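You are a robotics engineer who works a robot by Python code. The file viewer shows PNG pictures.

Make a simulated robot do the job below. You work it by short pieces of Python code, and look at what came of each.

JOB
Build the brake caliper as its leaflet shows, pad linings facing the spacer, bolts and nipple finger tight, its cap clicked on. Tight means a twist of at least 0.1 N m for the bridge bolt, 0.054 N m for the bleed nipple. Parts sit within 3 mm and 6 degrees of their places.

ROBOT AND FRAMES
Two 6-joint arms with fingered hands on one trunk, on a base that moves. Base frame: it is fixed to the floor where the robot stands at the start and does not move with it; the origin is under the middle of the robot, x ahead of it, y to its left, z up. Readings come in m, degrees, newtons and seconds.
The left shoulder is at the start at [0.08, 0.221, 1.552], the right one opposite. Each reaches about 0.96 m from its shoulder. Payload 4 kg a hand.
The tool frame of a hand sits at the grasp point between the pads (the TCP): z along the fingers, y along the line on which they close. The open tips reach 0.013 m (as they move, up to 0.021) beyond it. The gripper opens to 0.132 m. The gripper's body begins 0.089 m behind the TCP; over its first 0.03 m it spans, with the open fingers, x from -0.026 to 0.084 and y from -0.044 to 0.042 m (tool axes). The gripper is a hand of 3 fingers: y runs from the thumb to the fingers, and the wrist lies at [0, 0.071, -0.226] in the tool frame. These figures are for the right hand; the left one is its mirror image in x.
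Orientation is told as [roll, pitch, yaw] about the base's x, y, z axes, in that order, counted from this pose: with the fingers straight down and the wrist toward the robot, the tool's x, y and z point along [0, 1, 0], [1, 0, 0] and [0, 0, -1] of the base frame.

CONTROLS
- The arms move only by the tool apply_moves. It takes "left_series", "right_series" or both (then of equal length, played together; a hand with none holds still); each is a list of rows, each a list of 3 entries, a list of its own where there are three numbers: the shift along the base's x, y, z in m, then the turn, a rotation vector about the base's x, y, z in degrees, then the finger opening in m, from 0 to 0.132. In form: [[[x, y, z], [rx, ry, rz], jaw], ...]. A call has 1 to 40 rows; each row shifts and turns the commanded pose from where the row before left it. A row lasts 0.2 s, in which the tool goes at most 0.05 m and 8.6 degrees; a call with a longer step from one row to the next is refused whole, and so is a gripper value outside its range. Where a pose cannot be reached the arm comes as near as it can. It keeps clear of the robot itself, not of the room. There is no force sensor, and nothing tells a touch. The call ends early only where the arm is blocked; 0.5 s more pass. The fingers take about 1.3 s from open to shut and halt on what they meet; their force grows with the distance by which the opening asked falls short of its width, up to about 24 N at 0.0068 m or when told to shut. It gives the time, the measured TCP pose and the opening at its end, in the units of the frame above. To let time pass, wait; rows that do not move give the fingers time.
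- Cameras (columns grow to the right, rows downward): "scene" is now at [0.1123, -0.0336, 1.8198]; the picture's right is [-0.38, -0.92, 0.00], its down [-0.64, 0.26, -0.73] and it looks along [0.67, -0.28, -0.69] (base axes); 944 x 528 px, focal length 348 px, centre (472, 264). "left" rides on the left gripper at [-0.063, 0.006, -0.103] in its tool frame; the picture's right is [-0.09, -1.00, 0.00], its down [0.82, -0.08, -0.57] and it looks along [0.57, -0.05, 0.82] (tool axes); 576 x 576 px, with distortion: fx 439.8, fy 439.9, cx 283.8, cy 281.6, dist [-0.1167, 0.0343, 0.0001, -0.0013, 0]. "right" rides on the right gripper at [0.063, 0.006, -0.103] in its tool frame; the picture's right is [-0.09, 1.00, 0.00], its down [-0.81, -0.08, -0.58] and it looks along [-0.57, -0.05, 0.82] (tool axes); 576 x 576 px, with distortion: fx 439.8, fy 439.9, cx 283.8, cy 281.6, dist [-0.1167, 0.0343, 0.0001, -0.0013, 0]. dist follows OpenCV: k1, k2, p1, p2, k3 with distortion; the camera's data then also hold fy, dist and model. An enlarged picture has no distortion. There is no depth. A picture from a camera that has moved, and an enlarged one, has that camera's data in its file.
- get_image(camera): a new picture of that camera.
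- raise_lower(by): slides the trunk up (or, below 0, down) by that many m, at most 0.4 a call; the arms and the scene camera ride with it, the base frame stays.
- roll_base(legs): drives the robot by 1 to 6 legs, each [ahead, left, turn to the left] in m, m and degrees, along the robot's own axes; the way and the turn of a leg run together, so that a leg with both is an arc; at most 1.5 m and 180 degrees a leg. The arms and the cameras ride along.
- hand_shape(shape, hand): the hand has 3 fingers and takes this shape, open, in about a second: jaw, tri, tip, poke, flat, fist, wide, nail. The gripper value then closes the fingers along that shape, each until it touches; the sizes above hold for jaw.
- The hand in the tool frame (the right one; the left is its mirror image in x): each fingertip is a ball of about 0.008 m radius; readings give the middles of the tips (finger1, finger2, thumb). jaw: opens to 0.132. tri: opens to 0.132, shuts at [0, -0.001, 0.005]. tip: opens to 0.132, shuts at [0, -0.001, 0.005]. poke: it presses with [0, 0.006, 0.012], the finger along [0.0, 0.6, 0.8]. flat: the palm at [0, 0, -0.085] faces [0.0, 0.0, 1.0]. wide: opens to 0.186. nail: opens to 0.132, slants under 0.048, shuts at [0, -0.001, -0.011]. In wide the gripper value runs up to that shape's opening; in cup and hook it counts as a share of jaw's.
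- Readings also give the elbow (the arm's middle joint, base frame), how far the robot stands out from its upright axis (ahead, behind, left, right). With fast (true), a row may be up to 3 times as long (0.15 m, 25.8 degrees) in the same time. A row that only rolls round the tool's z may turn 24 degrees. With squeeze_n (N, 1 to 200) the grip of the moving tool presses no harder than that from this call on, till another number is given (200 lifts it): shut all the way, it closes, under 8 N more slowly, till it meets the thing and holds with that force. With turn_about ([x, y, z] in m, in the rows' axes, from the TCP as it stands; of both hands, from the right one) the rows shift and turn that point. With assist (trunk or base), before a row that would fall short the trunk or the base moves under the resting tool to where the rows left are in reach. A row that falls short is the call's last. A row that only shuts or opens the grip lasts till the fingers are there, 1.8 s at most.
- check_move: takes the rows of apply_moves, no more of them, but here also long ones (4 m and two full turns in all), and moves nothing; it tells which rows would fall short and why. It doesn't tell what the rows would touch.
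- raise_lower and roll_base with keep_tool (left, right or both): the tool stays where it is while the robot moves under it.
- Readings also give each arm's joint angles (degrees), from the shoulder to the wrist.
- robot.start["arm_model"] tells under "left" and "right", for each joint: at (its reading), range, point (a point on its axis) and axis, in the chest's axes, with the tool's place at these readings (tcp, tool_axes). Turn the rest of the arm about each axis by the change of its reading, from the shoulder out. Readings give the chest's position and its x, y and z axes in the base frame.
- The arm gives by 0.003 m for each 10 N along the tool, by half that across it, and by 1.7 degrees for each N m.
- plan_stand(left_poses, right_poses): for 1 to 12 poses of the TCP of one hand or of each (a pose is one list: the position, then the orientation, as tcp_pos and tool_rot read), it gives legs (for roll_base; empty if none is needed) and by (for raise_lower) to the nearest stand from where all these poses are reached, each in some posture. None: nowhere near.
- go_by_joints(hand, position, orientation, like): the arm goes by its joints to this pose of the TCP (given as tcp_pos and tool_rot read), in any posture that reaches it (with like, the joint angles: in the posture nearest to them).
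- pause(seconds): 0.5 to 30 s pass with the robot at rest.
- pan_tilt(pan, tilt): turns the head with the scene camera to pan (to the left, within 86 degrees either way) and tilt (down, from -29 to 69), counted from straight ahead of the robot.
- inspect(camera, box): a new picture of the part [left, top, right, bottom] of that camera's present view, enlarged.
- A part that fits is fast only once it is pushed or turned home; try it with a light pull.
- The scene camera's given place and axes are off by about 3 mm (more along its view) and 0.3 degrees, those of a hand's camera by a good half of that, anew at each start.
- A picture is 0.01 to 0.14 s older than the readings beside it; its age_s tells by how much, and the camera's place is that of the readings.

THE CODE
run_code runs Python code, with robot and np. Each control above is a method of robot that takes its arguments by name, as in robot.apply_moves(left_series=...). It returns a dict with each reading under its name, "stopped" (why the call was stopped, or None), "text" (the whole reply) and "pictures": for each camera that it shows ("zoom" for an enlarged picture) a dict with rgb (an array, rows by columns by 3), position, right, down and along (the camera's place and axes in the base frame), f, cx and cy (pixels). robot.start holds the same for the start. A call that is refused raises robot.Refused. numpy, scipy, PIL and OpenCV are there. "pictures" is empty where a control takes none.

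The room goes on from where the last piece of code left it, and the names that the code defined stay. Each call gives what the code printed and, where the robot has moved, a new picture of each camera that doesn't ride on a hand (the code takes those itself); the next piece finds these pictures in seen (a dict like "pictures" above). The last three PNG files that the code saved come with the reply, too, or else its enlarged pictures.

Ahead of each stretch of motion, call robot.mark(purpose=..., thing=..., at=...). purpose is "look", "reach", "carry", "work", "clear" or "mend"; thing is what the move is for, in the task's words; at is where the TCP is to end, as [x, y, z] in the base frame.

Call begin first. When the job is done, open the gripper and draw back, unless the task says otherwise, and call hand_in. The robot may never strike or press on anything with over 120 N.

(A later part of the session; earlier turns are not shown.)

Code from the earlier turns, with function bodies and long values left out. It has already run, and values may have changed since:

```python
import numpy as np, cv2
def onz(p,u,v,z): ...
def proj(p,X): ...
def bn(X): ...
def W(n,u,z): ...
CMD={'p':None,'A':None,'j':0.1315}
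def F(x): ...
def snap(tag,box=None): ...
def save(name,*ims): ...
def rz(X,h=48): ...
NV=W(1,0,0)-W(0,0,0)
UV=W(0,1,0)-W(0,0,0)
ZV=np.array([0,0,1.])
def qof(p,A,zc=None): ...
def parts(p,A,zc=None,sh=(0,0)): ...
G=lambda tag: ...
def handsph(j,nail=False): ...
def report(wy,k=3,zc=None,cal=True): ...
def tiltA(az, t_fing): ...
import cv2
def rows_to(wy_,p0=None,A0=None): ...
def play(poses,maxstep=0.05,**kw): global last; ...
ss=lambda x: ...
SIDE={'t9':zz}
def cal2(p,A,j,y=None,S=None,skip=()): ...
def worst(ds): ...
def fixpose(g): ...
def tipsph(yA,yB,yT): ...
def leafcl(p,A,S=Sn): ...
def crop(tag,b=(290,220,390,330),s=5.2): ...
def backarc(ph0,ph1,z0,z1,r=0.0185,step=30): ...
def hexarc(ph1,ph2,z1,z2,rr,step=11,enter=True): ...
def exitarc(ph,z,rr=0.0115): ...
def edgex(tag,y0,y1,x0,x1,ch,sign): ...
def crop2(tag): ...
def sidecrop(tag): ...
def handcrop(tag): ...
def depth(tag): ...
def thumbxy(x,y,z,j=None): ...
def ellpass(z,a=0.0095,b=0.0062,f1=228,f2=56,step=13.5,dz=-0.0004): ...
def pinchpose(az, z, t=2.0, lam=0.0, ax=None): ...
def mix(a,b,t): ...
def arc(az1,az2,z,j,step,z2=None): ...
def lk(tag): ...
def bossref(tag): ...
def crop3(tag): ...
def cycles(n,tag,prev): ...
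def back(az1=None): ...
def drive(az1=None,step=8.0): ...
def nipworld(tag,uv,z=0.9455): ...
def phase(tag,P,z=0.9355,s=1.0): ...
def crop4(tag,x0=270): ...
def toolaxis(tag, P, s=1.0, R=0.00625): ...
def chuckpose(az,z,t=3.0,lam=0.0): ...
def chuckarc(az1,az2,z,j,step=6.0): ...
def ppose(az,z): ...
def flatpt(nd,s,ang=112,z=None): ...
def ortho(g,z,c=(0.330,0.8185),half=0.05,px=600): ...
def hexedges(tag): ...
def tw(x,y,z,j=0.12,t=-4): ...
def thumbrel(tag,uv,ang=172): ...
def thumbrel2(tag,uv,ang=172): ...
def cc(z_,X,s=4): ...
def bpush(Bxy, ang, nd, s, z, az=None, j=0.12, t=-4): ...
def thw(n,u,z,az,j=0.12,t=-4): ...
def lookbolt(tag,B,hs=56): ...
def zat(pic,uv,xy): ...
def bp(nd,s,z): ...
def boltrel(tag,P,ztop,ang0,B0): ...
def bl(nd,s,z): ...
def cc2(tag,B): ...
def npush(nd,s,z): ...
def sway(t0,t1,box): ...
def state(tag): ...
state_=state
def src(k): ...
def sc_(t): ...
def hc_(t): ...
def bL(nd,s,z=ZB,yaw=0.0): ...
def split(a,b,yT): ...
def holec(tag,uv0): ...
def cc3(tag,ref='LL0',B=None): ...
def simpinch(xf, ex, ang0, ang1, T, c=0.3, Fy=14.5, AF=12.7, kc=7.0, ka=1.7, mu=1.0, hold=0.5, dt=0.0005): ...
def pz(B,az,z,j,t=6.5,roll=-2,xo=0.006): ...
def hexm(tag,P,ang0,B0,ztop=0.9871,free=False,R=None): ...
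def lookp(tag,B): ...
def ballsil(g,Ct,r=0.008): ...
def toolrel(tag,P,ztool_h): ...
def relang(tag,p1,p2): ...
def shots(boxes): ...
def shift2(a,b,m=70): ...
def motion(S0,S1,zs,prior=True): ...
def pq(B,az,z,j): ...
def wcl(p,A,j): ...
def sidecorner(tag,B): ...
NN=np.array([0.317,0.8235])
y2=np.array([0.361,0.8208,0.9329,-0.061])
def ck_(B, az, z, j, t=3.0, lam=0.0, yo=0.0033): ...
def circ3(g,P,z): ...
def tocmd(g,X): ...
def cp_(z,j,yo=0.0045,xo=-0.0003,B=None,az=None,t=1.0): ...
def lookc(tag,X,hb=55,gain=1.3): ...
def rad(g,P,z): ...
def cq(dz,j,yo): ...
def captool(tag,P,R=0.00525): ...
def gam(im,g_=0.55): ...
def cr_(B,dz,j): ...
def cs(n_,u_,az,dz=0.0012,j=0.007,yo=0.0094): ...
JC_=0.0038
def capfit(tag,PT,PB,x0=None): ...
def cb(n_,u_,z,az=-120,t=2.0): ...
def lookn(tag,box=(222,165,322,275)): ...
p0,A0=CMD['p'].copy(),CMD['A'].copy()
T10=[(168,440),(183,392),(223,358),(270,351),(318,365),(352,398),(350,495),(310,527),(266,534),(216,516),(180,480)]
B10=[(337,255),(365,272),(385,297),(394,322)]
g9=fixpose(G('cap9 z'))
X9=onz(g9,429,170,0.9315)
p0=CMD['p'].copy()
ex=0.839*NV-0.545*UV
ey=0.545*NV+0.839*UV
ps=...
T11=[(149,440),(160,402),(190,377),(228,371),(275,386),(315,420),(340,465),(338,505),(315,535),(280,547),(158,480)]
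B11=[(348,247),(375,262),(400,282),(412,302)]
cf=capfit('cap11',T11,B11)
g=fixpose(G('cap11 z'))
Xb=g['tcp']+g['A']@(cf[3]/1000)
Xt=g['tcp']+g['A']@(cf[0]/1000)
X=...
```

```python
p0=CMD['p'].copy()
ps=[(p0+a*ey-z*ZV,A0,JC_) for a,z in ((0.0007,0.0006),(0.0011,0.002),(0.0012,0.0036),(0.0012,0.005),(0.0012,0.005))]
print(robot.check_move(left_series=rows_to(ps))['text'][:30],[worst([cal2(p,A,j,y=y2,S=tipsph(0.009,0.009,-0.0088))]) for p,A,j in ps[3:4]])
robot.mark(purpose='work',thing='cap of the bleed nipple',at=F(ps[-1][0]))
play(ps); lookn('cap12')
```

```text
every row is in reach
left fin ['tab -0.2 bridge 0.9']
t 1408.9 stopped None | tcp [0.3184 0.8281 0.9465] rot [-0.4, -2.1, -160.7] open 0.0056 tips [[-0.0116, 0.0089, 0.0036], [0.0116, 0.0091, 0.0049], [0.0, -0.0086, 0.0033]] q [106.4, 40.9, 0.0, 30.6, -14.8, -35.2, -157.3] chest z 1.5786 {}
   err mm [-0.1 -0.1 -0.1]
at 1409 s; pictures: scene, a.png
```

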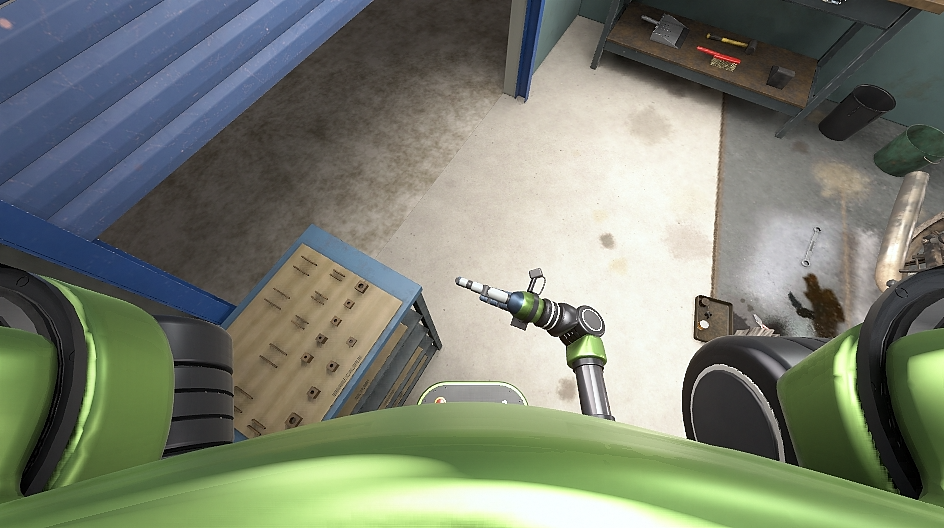

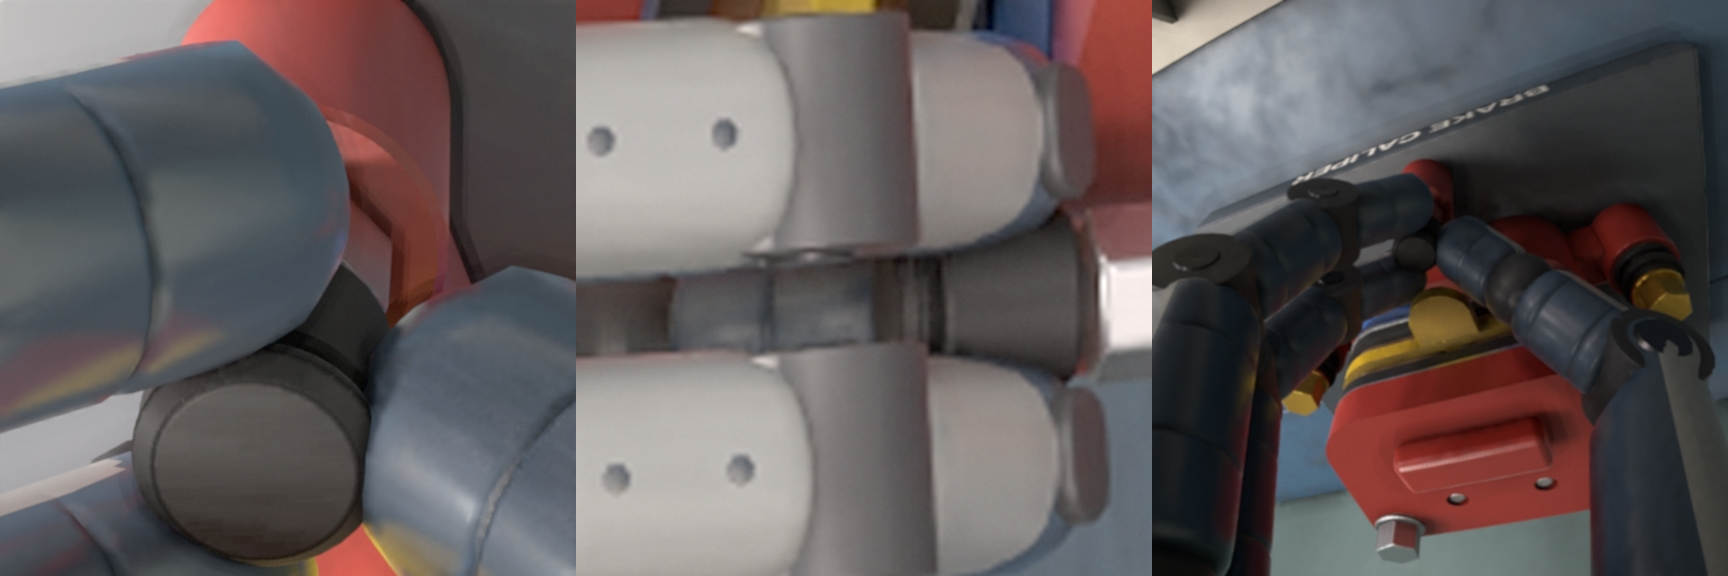

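```python
T12=[(154,468),(168,420),(208,388),(256,381),(305,394),(343,428),(358,472),(342,522),(302,553),(256,560),(205,543),(168,508)]; B12=[(342,264),(362,282),(378,305),(386,328)]
cf=capfit('cap12',T12,B12); print(cf)
AXc=bn(CMD['p']+CMD['A']@(cf[0]/1000)); print('cap top in cmd frame',np.round(AXc,4))
AZP=-110.0
def pr_(z,j,yT=-0.0085,az=AZP,t=2.0,B=None):
    B=AXc if B is None else B; A=tiltA(az,t); return W(B[0],B[1],z)-A@np.array([0.0007,yT,0.0125]),A,j
p0=CMD['p'].copy()
ps=[(p0,A0,0.009),(p0+0.001*ZV-0.0005*ey,A0,0.009),(p0+0.007*ZV-0.0008*ey,A0,0.009),(p0+0.015*ZV-0.0008*ey,A0,0.009),(p0+0.020*ZV-0.002*ey,tiltA(-119,2),0.009),pr_(AXc[2]+0.006,0.005,-0.003,-114),pr_(AXc[2]+0.0045,0.0),pr_(AXc[2]+0.004,0.0),pr_(AXc[2]+0.004,0.0),pr_(AXc[2]+0.004,0.0)]
print(robot.check_move(left_series=rows_to(ps))['text'][:30],[worst([cal2(p,A,max(j,0.0),y=y2)]) for p,A,j in ps[:7]+[pr_(AXc[2]-0.005,0.0)]],[round(float(qof(p,A)[0]),1) for p,A,j in ps[:7]],parts(*pr_(AXc[2]-0.008,0.0)[:2]))
```

```text
(array([ 0.8,  5.1, -4. ]), array([ 0. , -2.6]), 'bottom', array([0.8, 4.5, 9. ]), 0.12)
cap top in cmd frame [0.3167 0.8235 0.9507]
every row is in reach
left fin ['bridge 1.3 tab 2.2', 'bridge 1.2 tab 2.1', 'bridge 1.4 tab 1.4', 'tab 2.1 bridge 2.7', 'bridge 5.3 tab 5.4', 'tab 7.5 bridge 10.3', 'tab 7.3 bridge 12.3', 'tab 3.3 bridge 10.0'] [106.1, 106.1, 106.1, 106.1, 106.0, 105.3, 104.6] {'fore': np.float64(0.024193748605127054), 'wr': np.float64(0.0502423024621502), 'hand': np.float64(0.06144627242512154), 'q6': np.float64(43.99337597822425), 'D': np.float64(0.6971387294639493)}
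at 1409 s; pictures: scene
```

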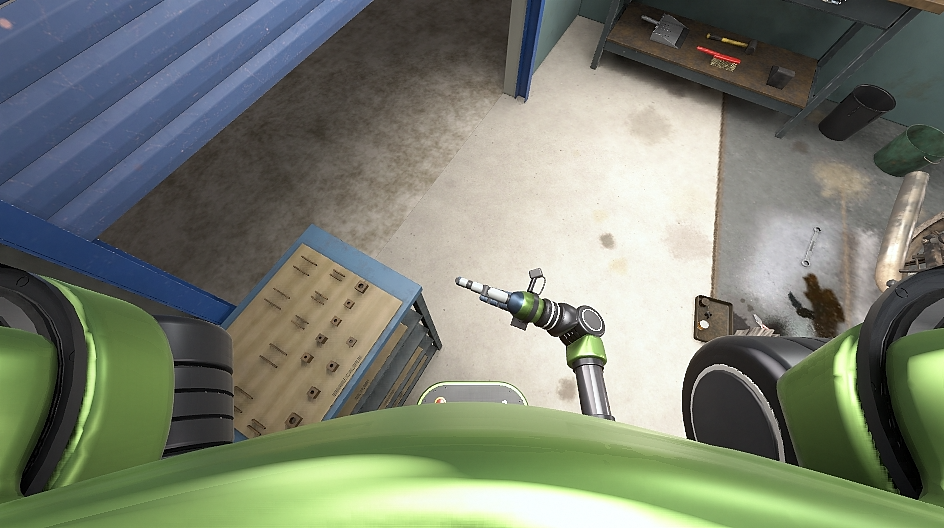

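```python
ps=[(p,A,0.0105 if j==0.009 else j) for p,A,j in ps]; ps=[ps[0]]+ps
robot.mark(purpose='work',thing='cap of the bleed nipple',at=F(pr_(AXc[2]-0.008,0.0)[0]))
play(ps,squeeze_n=12)
def lookm(tag):
    snap(tag); g=fixpose(G(tag)); c=proj(g,W(AXc[0]-0.002,AXc[1]+0.001,0.946)).astype(int); g=snap(tag+' z',(int(c[0])-60,int(c[1])-60,int(c[0])+60,int(c[1])+60)); z_=rz(W(NN[0],NN[1],0.945),16); SIDE[tag]=z_
    c=proj(z_,W(NN[0],NN[1],0.945)).astype(int); sc=cv2.resize(z_['rgb'][c[1]-128:c[1]+128,c[0]-128:c[0]+128],(576,576),interpolation=cv2.INTER_CUBIC)
    save('a.png',gam(g['rgb'],0.7),gam(sc,0.7),G(tag)['rgb'])
lookm('cap13')
```

```text
t 1412.0 stopped None | tcp [0.313  0.8169 0.9673] rot [-0.5, -2.1, -150.6] open 0.0 tips [[-0.0116, 0.0023, 0.0037], [0.0123, 0.0027, 0.0043], [0.0001, -0.0034, 0.0036]] q [105.0, 35.3, 0.0, 44.3, -21.3, -46.5, -145.0] chest z 1.5786 {}
   err mm [-0.3  0.7 -0.2]
at 1412 s; pictures: scene, a.png
```

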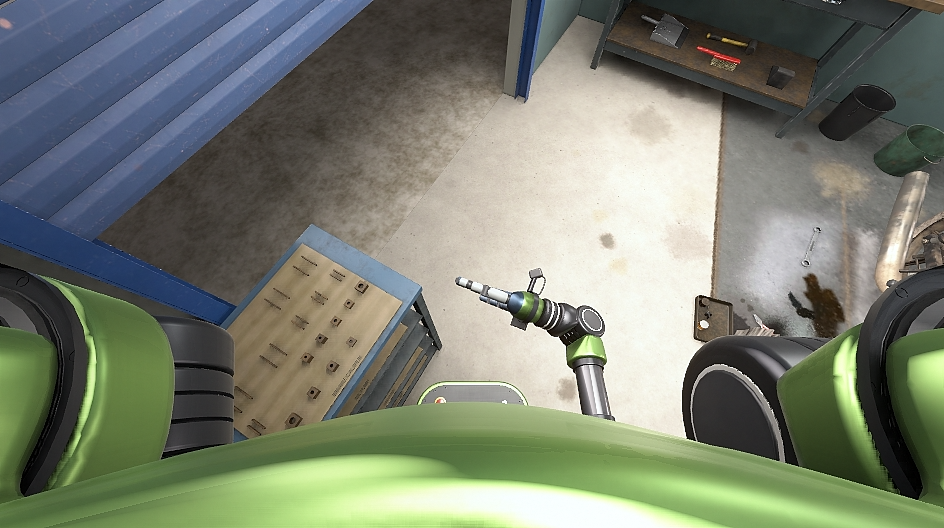

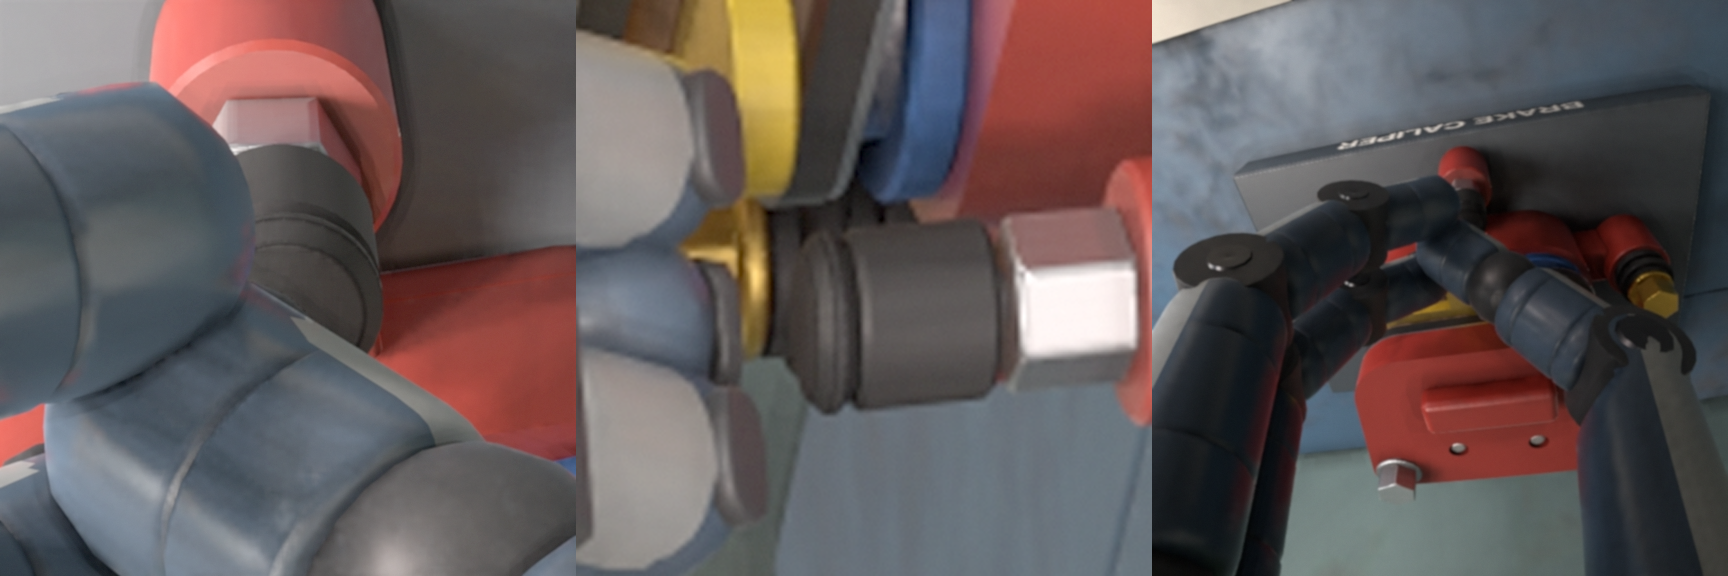

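```python
ps=[pr_(AXc[2]+dz,0.0,-0.0072,az) for dz,az in ((0.0015,-113),(-0.0015,-114),(-0.0045,-114),(-0.0068,-114),(-0.0068,-114),(-0.0068,-114))]
print(robot.check_move(left_series=rows_to(ps))['text'][:30])
play(ps,squeeze_n=20); lookm('cap14'); state_('cap14')
```

```text
every row is in reach
left fin
t 1413.3 stopped None | tcp [0.3141 0.8177 0.9587] rot [-0.4, -1.9, -154.6] open 0.0 tips [[-0.0113, 0.0009, 0.0032], [0.0125, 0.0011, 0.004], [-0.0007, -0.0018, 0.0012]] q [105.4, 36.2, 0.0, 41.0, -19.0, -42.5, -149.5] chest z 1.5785 {}
   err mm [0.8 0.1 2. ]
cap14 d [0.8 0.1 2. ] r [ 0.25  0.32 -0.11] chest [0.3282, 0.0739, 1.5785] [0.325, 0.073, -100.6]
at 1413 s; pictures: scene, a.png
```

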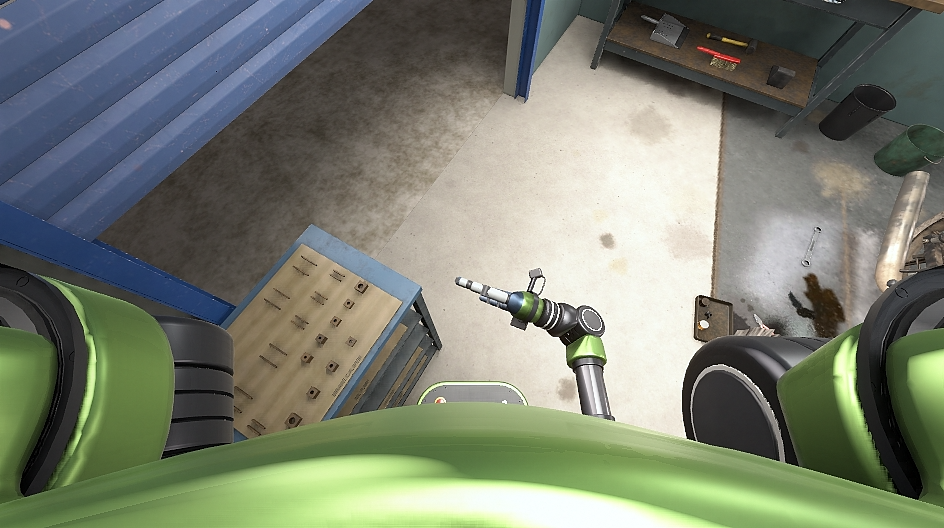

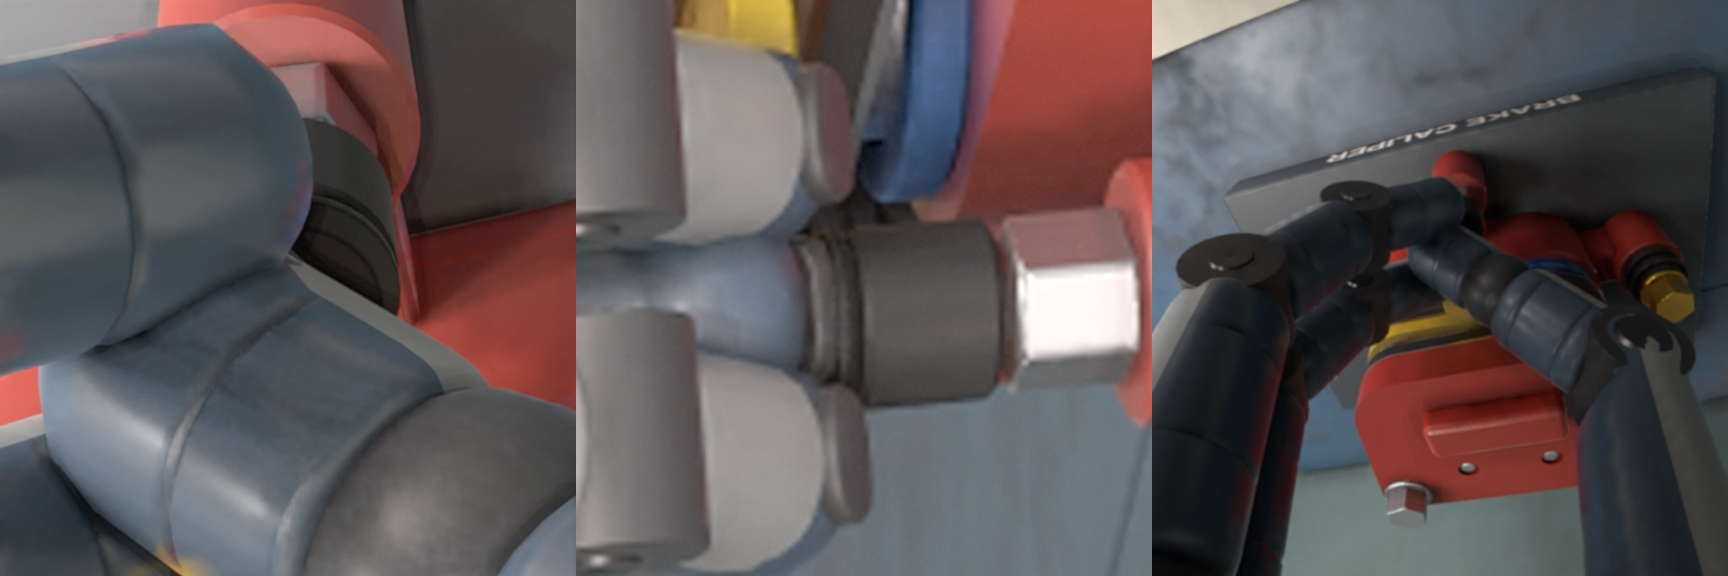

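```python
Bp=AXc[:2]+np.array([-0.0008,0.0003])
ps=[pr_(AXc[2]+dz,0.0,yT,-116,B=Bp) for dz,yT in ((-0.0085,-0.0066),(-0.0105,-0.006),(-0.0125,-0.0058),(-0.0135,-0.0058),(-0.0135,-0.0058),(-0.0135,-0.0058))]
print(robot.check_move(left_series=rows_to(ps))['text'][:30])
play(ps); lookm('cap15'); state_('cap15')
```

```text
every row is in reach
left fin
t 1414.6 stopped None | tcp [0.3138 0.8187 0.9554] rot [-0.2, -1.8, -156.5] open 0.0 tips [[-0.0113, 0.0009, 0.0032], [0.0125, 0.0011, 0.004], [-0.0008, 0.001, -0.0006]] q [105.7, 36.7, 0.0, 39.4, -17.7, -40.6, -151.9] chest z 1.5789 {}
   err mm [ 0.8 -0.5  5.5]
cap15 d [ 0.8 -0.5  5.5] r [ 0.27  0.09 -0.01] chest [0.3248, 0.0746, 1.5789] [0.325, 0.073, -100.6]
at 1415 s; pictures: scene, a.png
```

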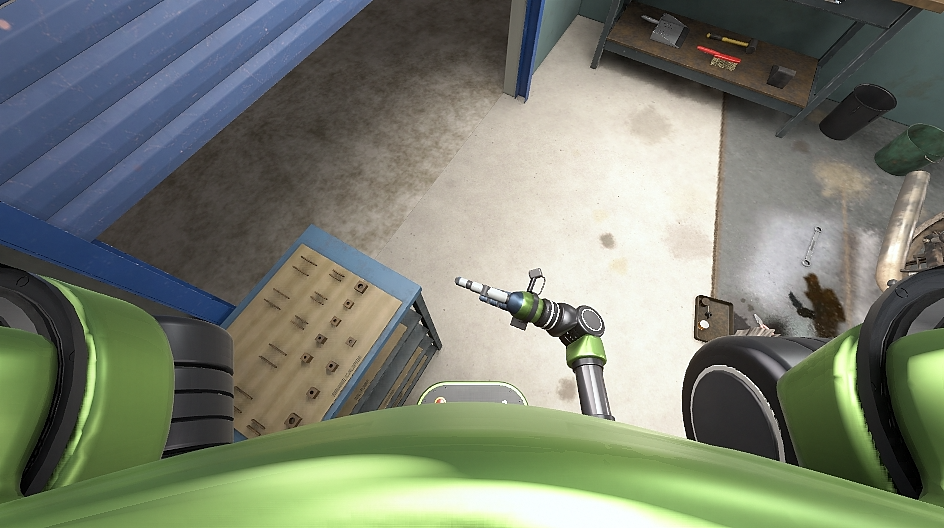

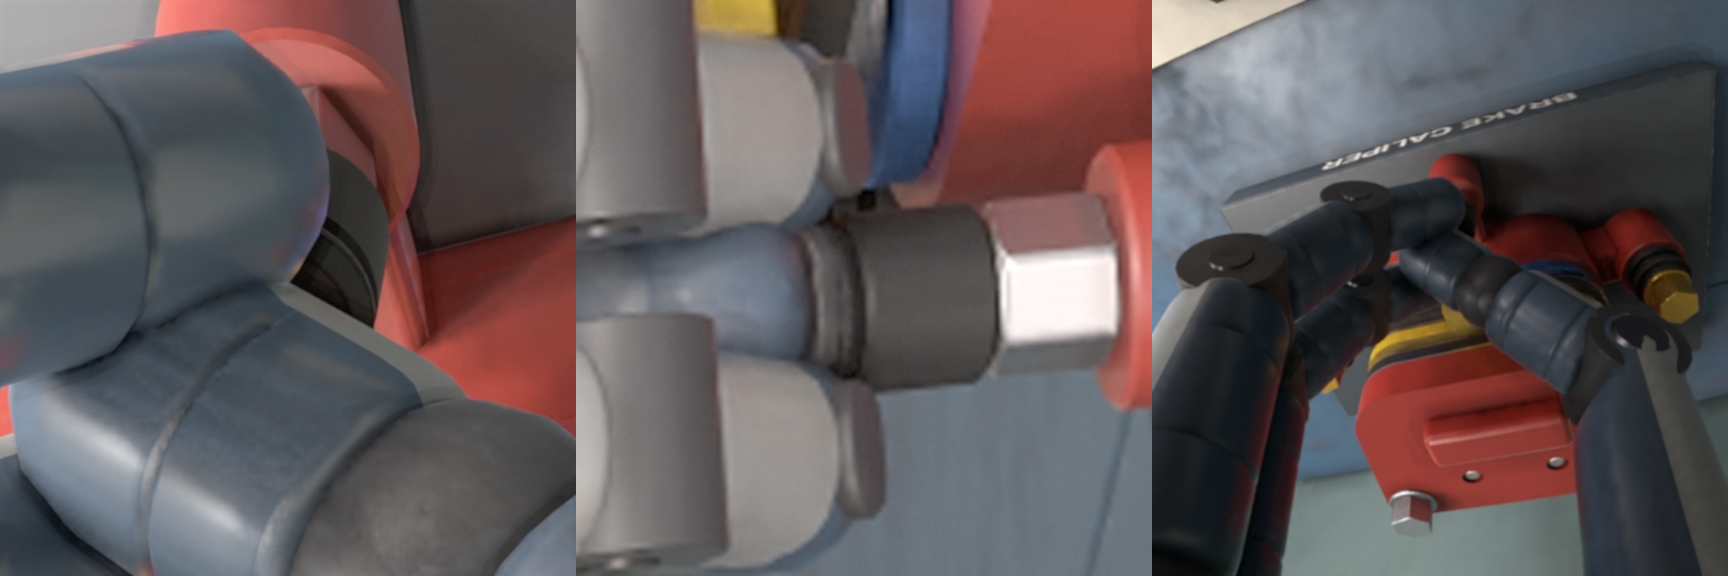

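```python
def cg3(z,j,yo=0.0038,az=-120,xo=0.0007,t=2.0):
    A=tiltA(az,t); return W(AXc[0],AXc[1],z)-A@np.array([xo,yo,0.0]),A,j
ps=[pr_(AXc[2]-0.008,0.0,-0.0058,-116,B=Bp),pr_(AXc[2]-0.001,0.0,-0.0058,-116,B=Bp),pr_(AXc[2]+0.003,0.005,-0.004,-117,B=Bp),cg3(AXc[2]+0.017,0.0095,0.001,-119),cg3(AXc[2]+0.016,0.0095),cg3(AXc[2]+0.016,0.0095),cg3(AXc[2]+0.016,0.0095)]
print(robot.check_move(left_series=rows_to(ps))['text'][:30])
robot.mark(purpose='work',thing='cap of the bleed nipple',at=F(cg3(AXc[2]-0.002,0)[0]))
play(ps); lookm('cap16')
def capgap(tag):
    z_=SIDE[tag]; c=proj(z_,W(NN[0],NN[1],0.940)).astype(int); return gam(cv2.resize(z_['rgb'][c[1]-72:c[1]+72,c[0]-80:c[0]+80],(600,540),interpolation=cv2.INTER_CUBIC),0.6)
save('b.png',capgap('cap13'),capgap('cap15'),capgap('cap16'))
```

```text
every row is in reach
left fin
t 1416.3 stopped None | tcp [0.3166 0.8274 0.9667] rot [-0.4, -2.0, -160.3] open 0.0097 tips [[-0.0122, 0.0133, 0.0048], [0.0122, 0.0119, 0.0054], [0.0001, -0.0139, 0.0044]] q [106.4, 37.5, 0.0, 40.3, -13.3, -41.3, -159.3] chest z 1.58 {}
   err mm [-1.4  0.2  0.1]
at 1416 s; pictures: scene, a.png, b.png
```

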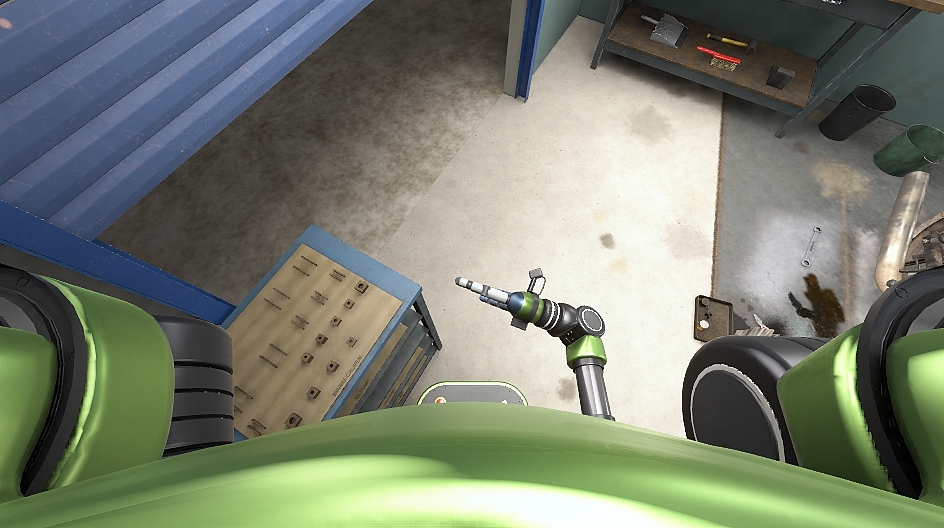

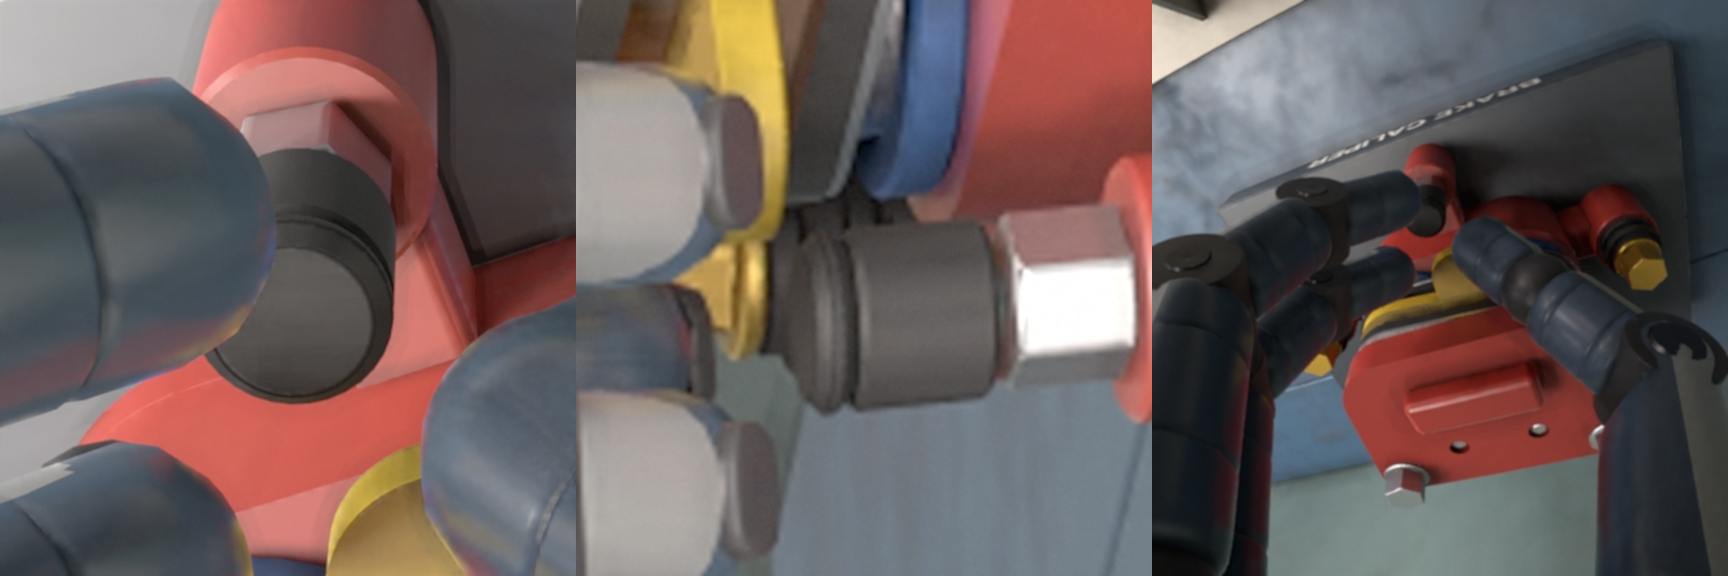

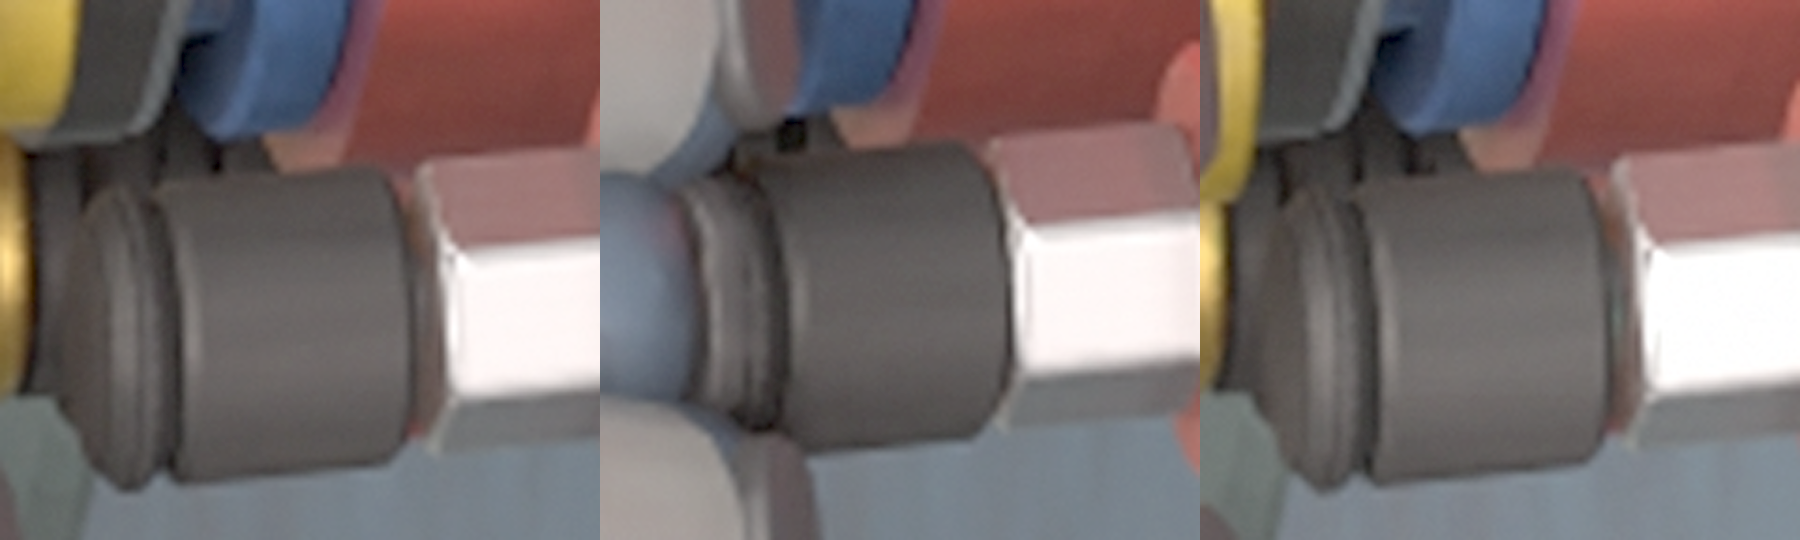

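```python
gw=fixpose(snap('cap16 w',(170,130,470,430))); z_=rz(W(0.345,0.82,0.953),28); SIDE['stack16']=z_
save('a.png',gam(gw['rgb'],0.65),gam(z_['rgb'],0.8))
z2=rz(W(0.335,0.825,0.953),16); save('b.png',gam(z2['rgb'],0.8),gam(SIDE['cap13']['rgb'],0.8),gam(SIDE['cap9']['rgb'],0.8))
```

```text
at 1416 s; pictures: a.png, b.png
```

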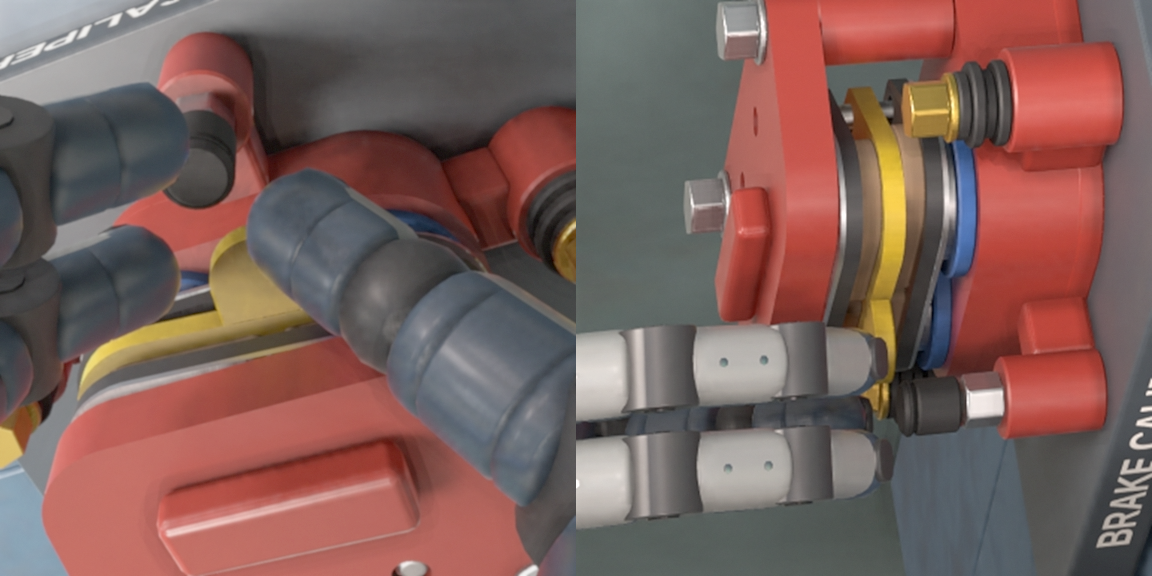

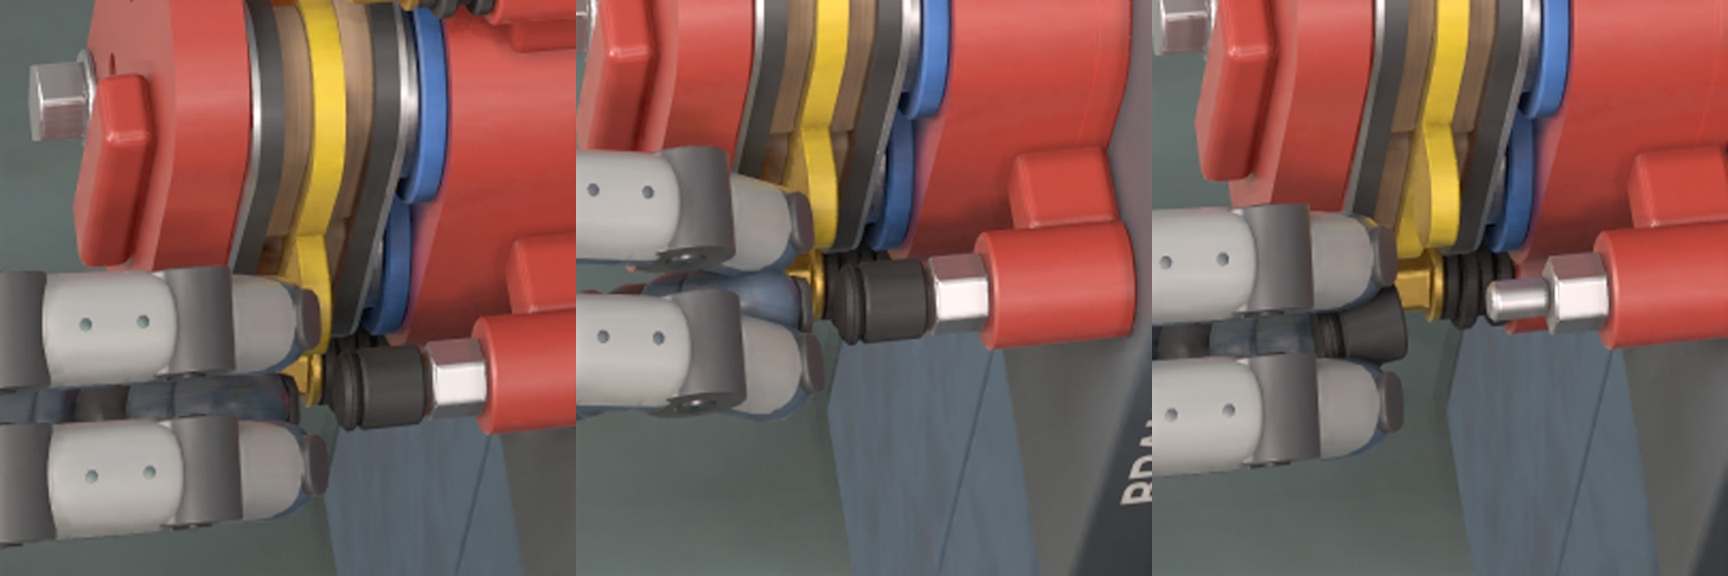

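```python
T16=[(226,352),(250,380),(295,394),(340,382),(366,352),(372,315),(355,277),(320,253),(283,248)]; B16=[(262,153),(295,147),(335,154),(370,178),(390,210)]
cf=capfit('cap16',T16,B16); print(cf); A16=bn(CMD['p']+CMD['A']@(cf[0]/1000)); print(np.round(A16,4),np.round(AXc,4))
AXc=np.r_[0.5*(A16[:2]+AXc[:2]),AXc[2]]
ps=[cg3(AXc[2]+dz,0.0095,0.0036,az) for dz,az in ((0.012,-116),(0.007,-113),(0.002,-113),(-0.0008,-113),(-0.0008,-113))]+[cg3(AXc[2]-0.0008,JC_,0.0036,-113)]*4
print(robot.check_move(left_series=rows_to(ps))['text'][:30])
play(ps,squeeze_n=3); lookm('cap17')
play([cg3(AXc[2]+dz,JC_,0.0036,-113) for dz in (0.0003,0.0015,0.0015,0.0015)]); lookm('cap18'); state_('cap18')
save('b.png',capgap('cap16'),capgap('cap17'),capgap('cap18'))
```

```text
(array([ 2.3,  3. , 18.9]), array([-1.3, -1.2]), 'bottom', array([ 2. ,  2.7, 31.9]), 0.25)
[0.3182 0.8228 0.9478] [0.3167 0.8235 0.9507]
every row is in reach
left fin
t 1418.8 stopped None | tcp [0.3184 0.8266 0.9495] rot [-0.3, -2.0, -153.3] open 0.0069 tips [[-0.0112, 0.0089, 0.0047], [0.0119, 0.0089, 0.0052], [0.0001, -0.0104, 0.0028]] q [105.6, 40.8, 0.0, 31.2, -21.9, -38.3, -145.3] chest z 1.58 {}
   err mm [ 0.2 -0.1 -0.3]
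t 1419.7 stopped None | tcp [0.3187 0.826  0.9515] rot [-0.3, -2.0, -153.4] open 0.0067 tips [[-0.0112, 0.0089, 0.0047], [0.0119, 0.0089, 0.0052], [0.0001, -0.0104, 0.0028]] q [105.6, 40.6, 0.0, 31.9, -21.7, -38.7, -145.6] chest z 1.58 {}
   err mm [ 0.5 -0.7 -0.6]
cap18 d [ 0.5 -0.7 -0.6] r [0.12 0.28 0.09] chest [0.328, 0.0739, 1.58] [0.325, 0.073, -100.6]
at 1420 s; pictures: scene, a.png, b.png
```

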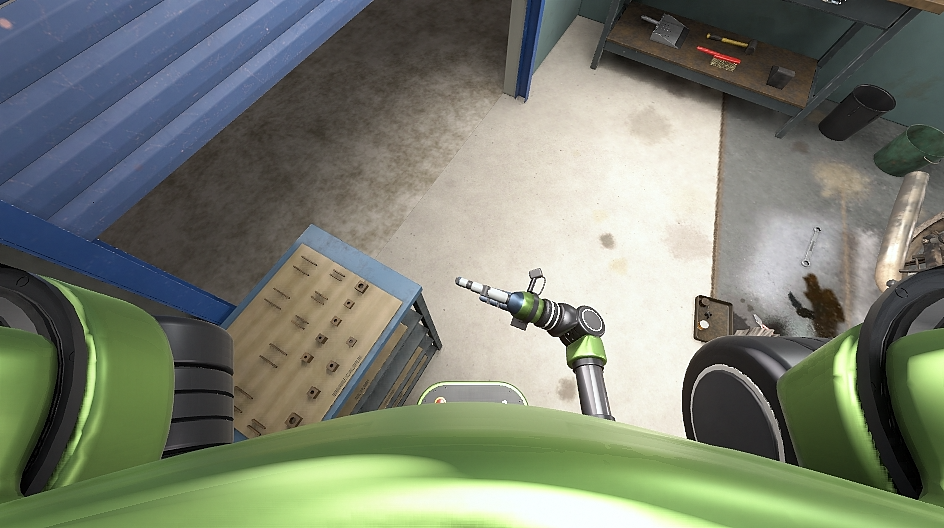

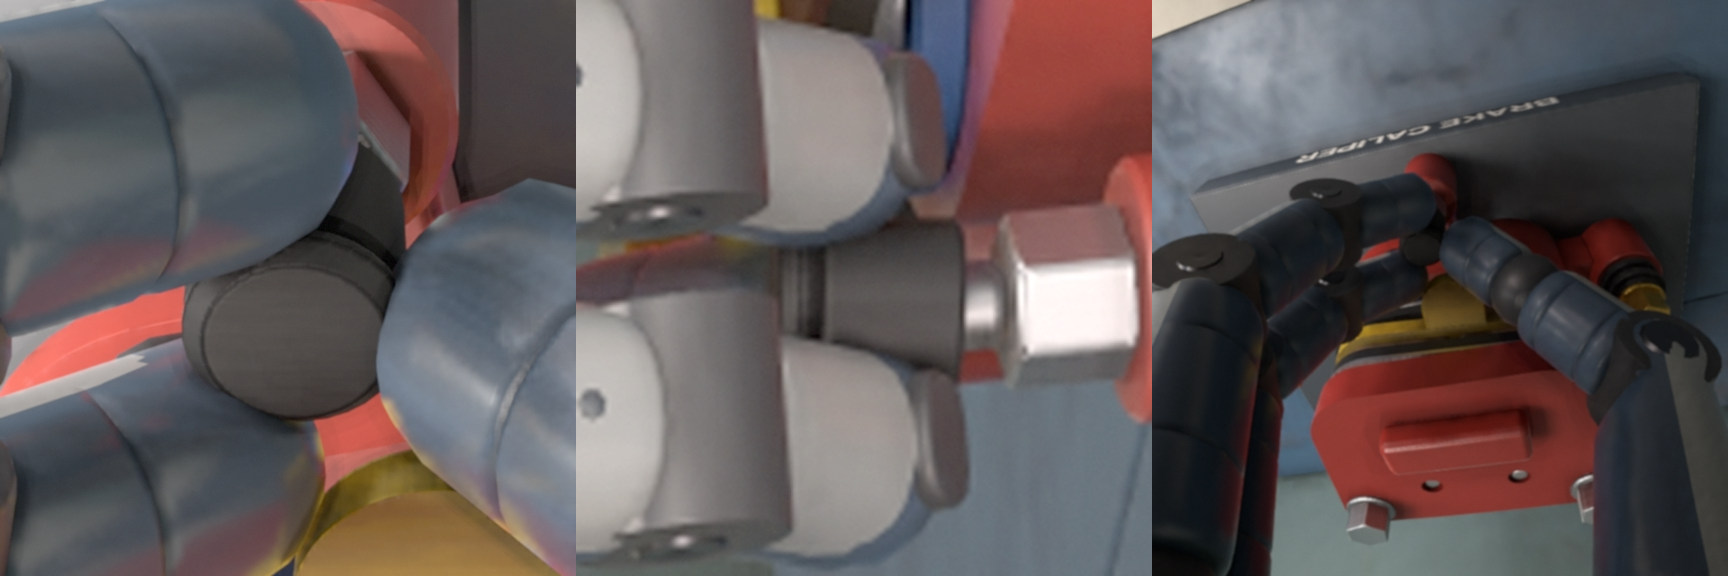

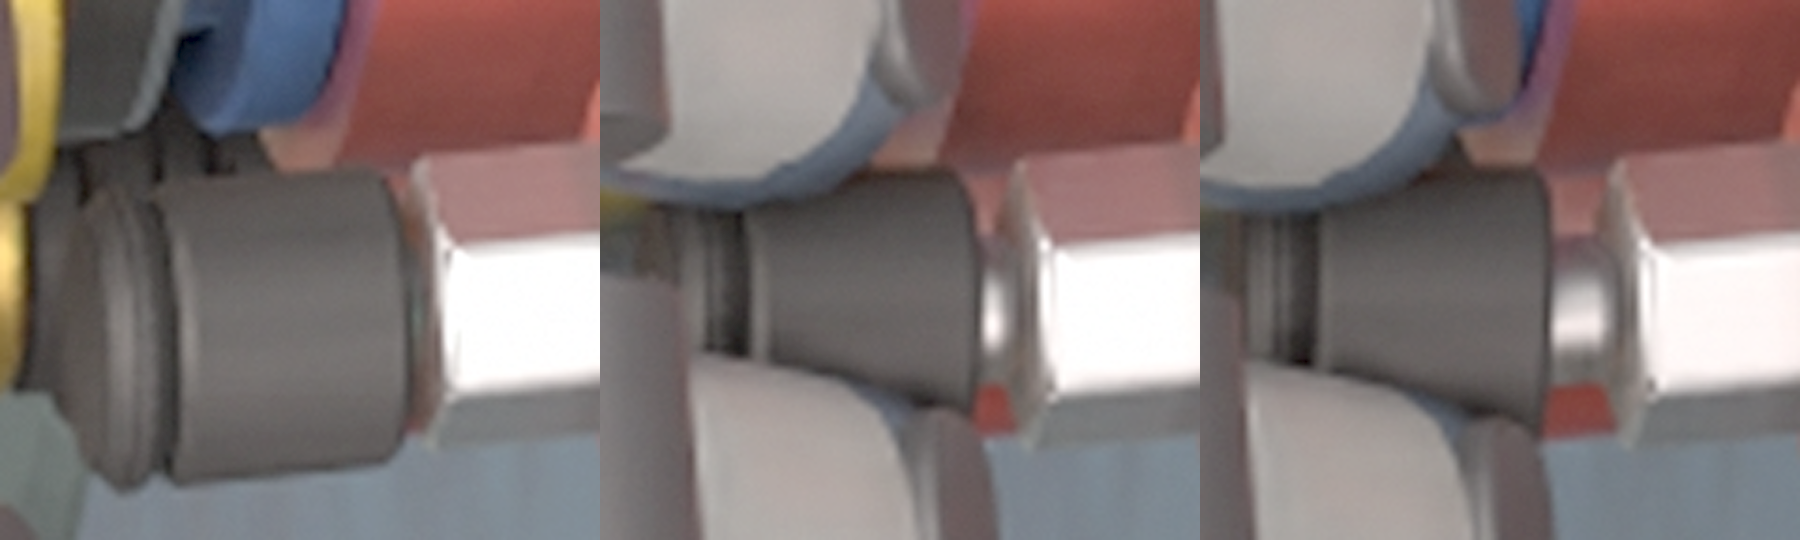

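```python
JT=0.105
def th(z,j=JT,az=-92,t=-2,off=(0,0)):
    # z: height of the thumb's lowest point
    A=tiltA(az,t); return W(AXc[0]+off[0],AXc[1]+off[1],z+0.0095)-A@np.array([0.0005,-j/2-0.009,0.003]),A,j
ZT_=0.9495
ps=[cg3(AXc[2]+dz,JC_,0.0038,-113) for dz in (0.0,-0.002,-0.0035,-0.0035)]+[cg3(AXc[2]-0.0035,0.0095,0.0038,-113)]*2+[cg3(AXc[2]+dz,0.0095,0.0034,-113) for dz in (0.0,0.008,0.016,0.021)]
for k in np.linspace(0,1,9)[1:]:
    e=ss(k); ps.append(th(ZT_+0.0105-0.004*ss((k-0.6)/0.4),0.0095+(JT-0.0095)*k,-113+21*k,2-4*k,(0.0068*(1-e),0.016*(1-e))))
ps+=[th(ZT_+0.005)]*3
print(robot.check_move(left_series=rows_to(ps))['text'][:30]); print([worst([cal2(p,A,j,y=y2)]) for p,A,j in ps[9:-2]+[th(ZT_-0.003)]])
report(ps[9:-2]+[th(ZT_-0.003)],1,cal=False); print([int(leafcl(p,A,handsph(j))[0]*1000) for p,A,j in ps[9:-2]+[th(ZT_-0.003)]])
```

```text
every row is in reach
left fin
['tab 8.0 bridge 8.5', 'bridge 9.6 tab 11.2', 'tab 10.6 bridge 11.1', 'tab 10.1 bridge 12.5', 'tab 9.8 bridge 14.2', 'tab 9.8 bridge 15.7', 'tab 9.0 bridge 16.9', 'tab 7.9 bridge 17.6', 'tab 7.4 bridge 17.8', 'tab 6.3 bridge 17.8', 'tab 2.7 bridge 17.4']
q6 [44, 46, 48, 50, 52, 54, 56, 57, 59, 59, 58]
D [696, 691, 685, 680, 674, 670, 667, 666, 667, 668, 672]
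fore [37, 34, 32, 31, 31, 33, 36, 40, 46, 45, 42]
[55, 52, 50, 48, 48, 47, 49, 51, 55, 55, 60]
at 1420 s; pictures: scene
```

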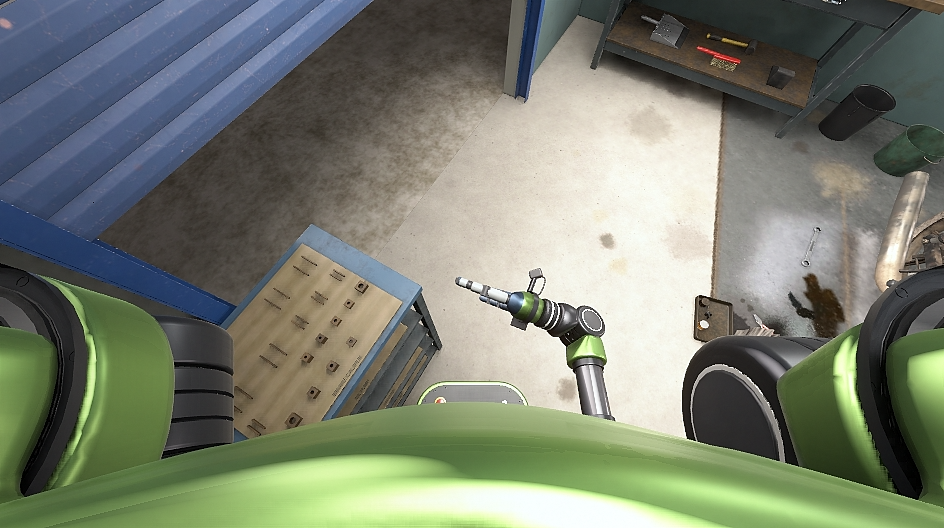

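```python
robot.mark(purpose='mend',thing='cap of the bleed nipple',at=F(th(ZT_-0.003)[0]))
play(ps[:6]); play(ps[6:],squeeze_n=24); lookm('cap19'); state_('cap19')
```

```text
t 1421.5 stopped None | tcp [0.3192 0.827  0.9474] rot [-0.3, -2.0, -153.4] open 0.0088 tips [[-0.0113, 0.0129, 0.0042], [0.0129, 0.0132, 0.0052], [-0.0004, -0.014, 0.0039]] q [105.5, 41.6, 0.0, 29.2, -22.6, -37.2, -144.5] chest z 1.58 {}
   err mm [0.9 0.1 0.3]
t 1424.7 stopped None | tcp [0.3159 0.7606 0.9642] rot [0.0, 2.0, -132.7] open 0.1051 tips [[-0.0112, 0.0604, 0.0047], [0.0123, 0.0601, 0.0063], [-0.0001, -0.0617, 0.004]] q [98.0, 27.5, 0.0, 56.2, -36.5, -59.2, -117.9] chest z 1.58 {}
   err mm [ 1.1 -1.  -0.7]
cap19 d [ 1.1 -1.  -0.7] r [ 0.   0.  -0.2] chest [0.3277, 0.0737, 1.58] [0.325, 0.073, -100.6]
at 1425 s; pictures: scene, a.png
```

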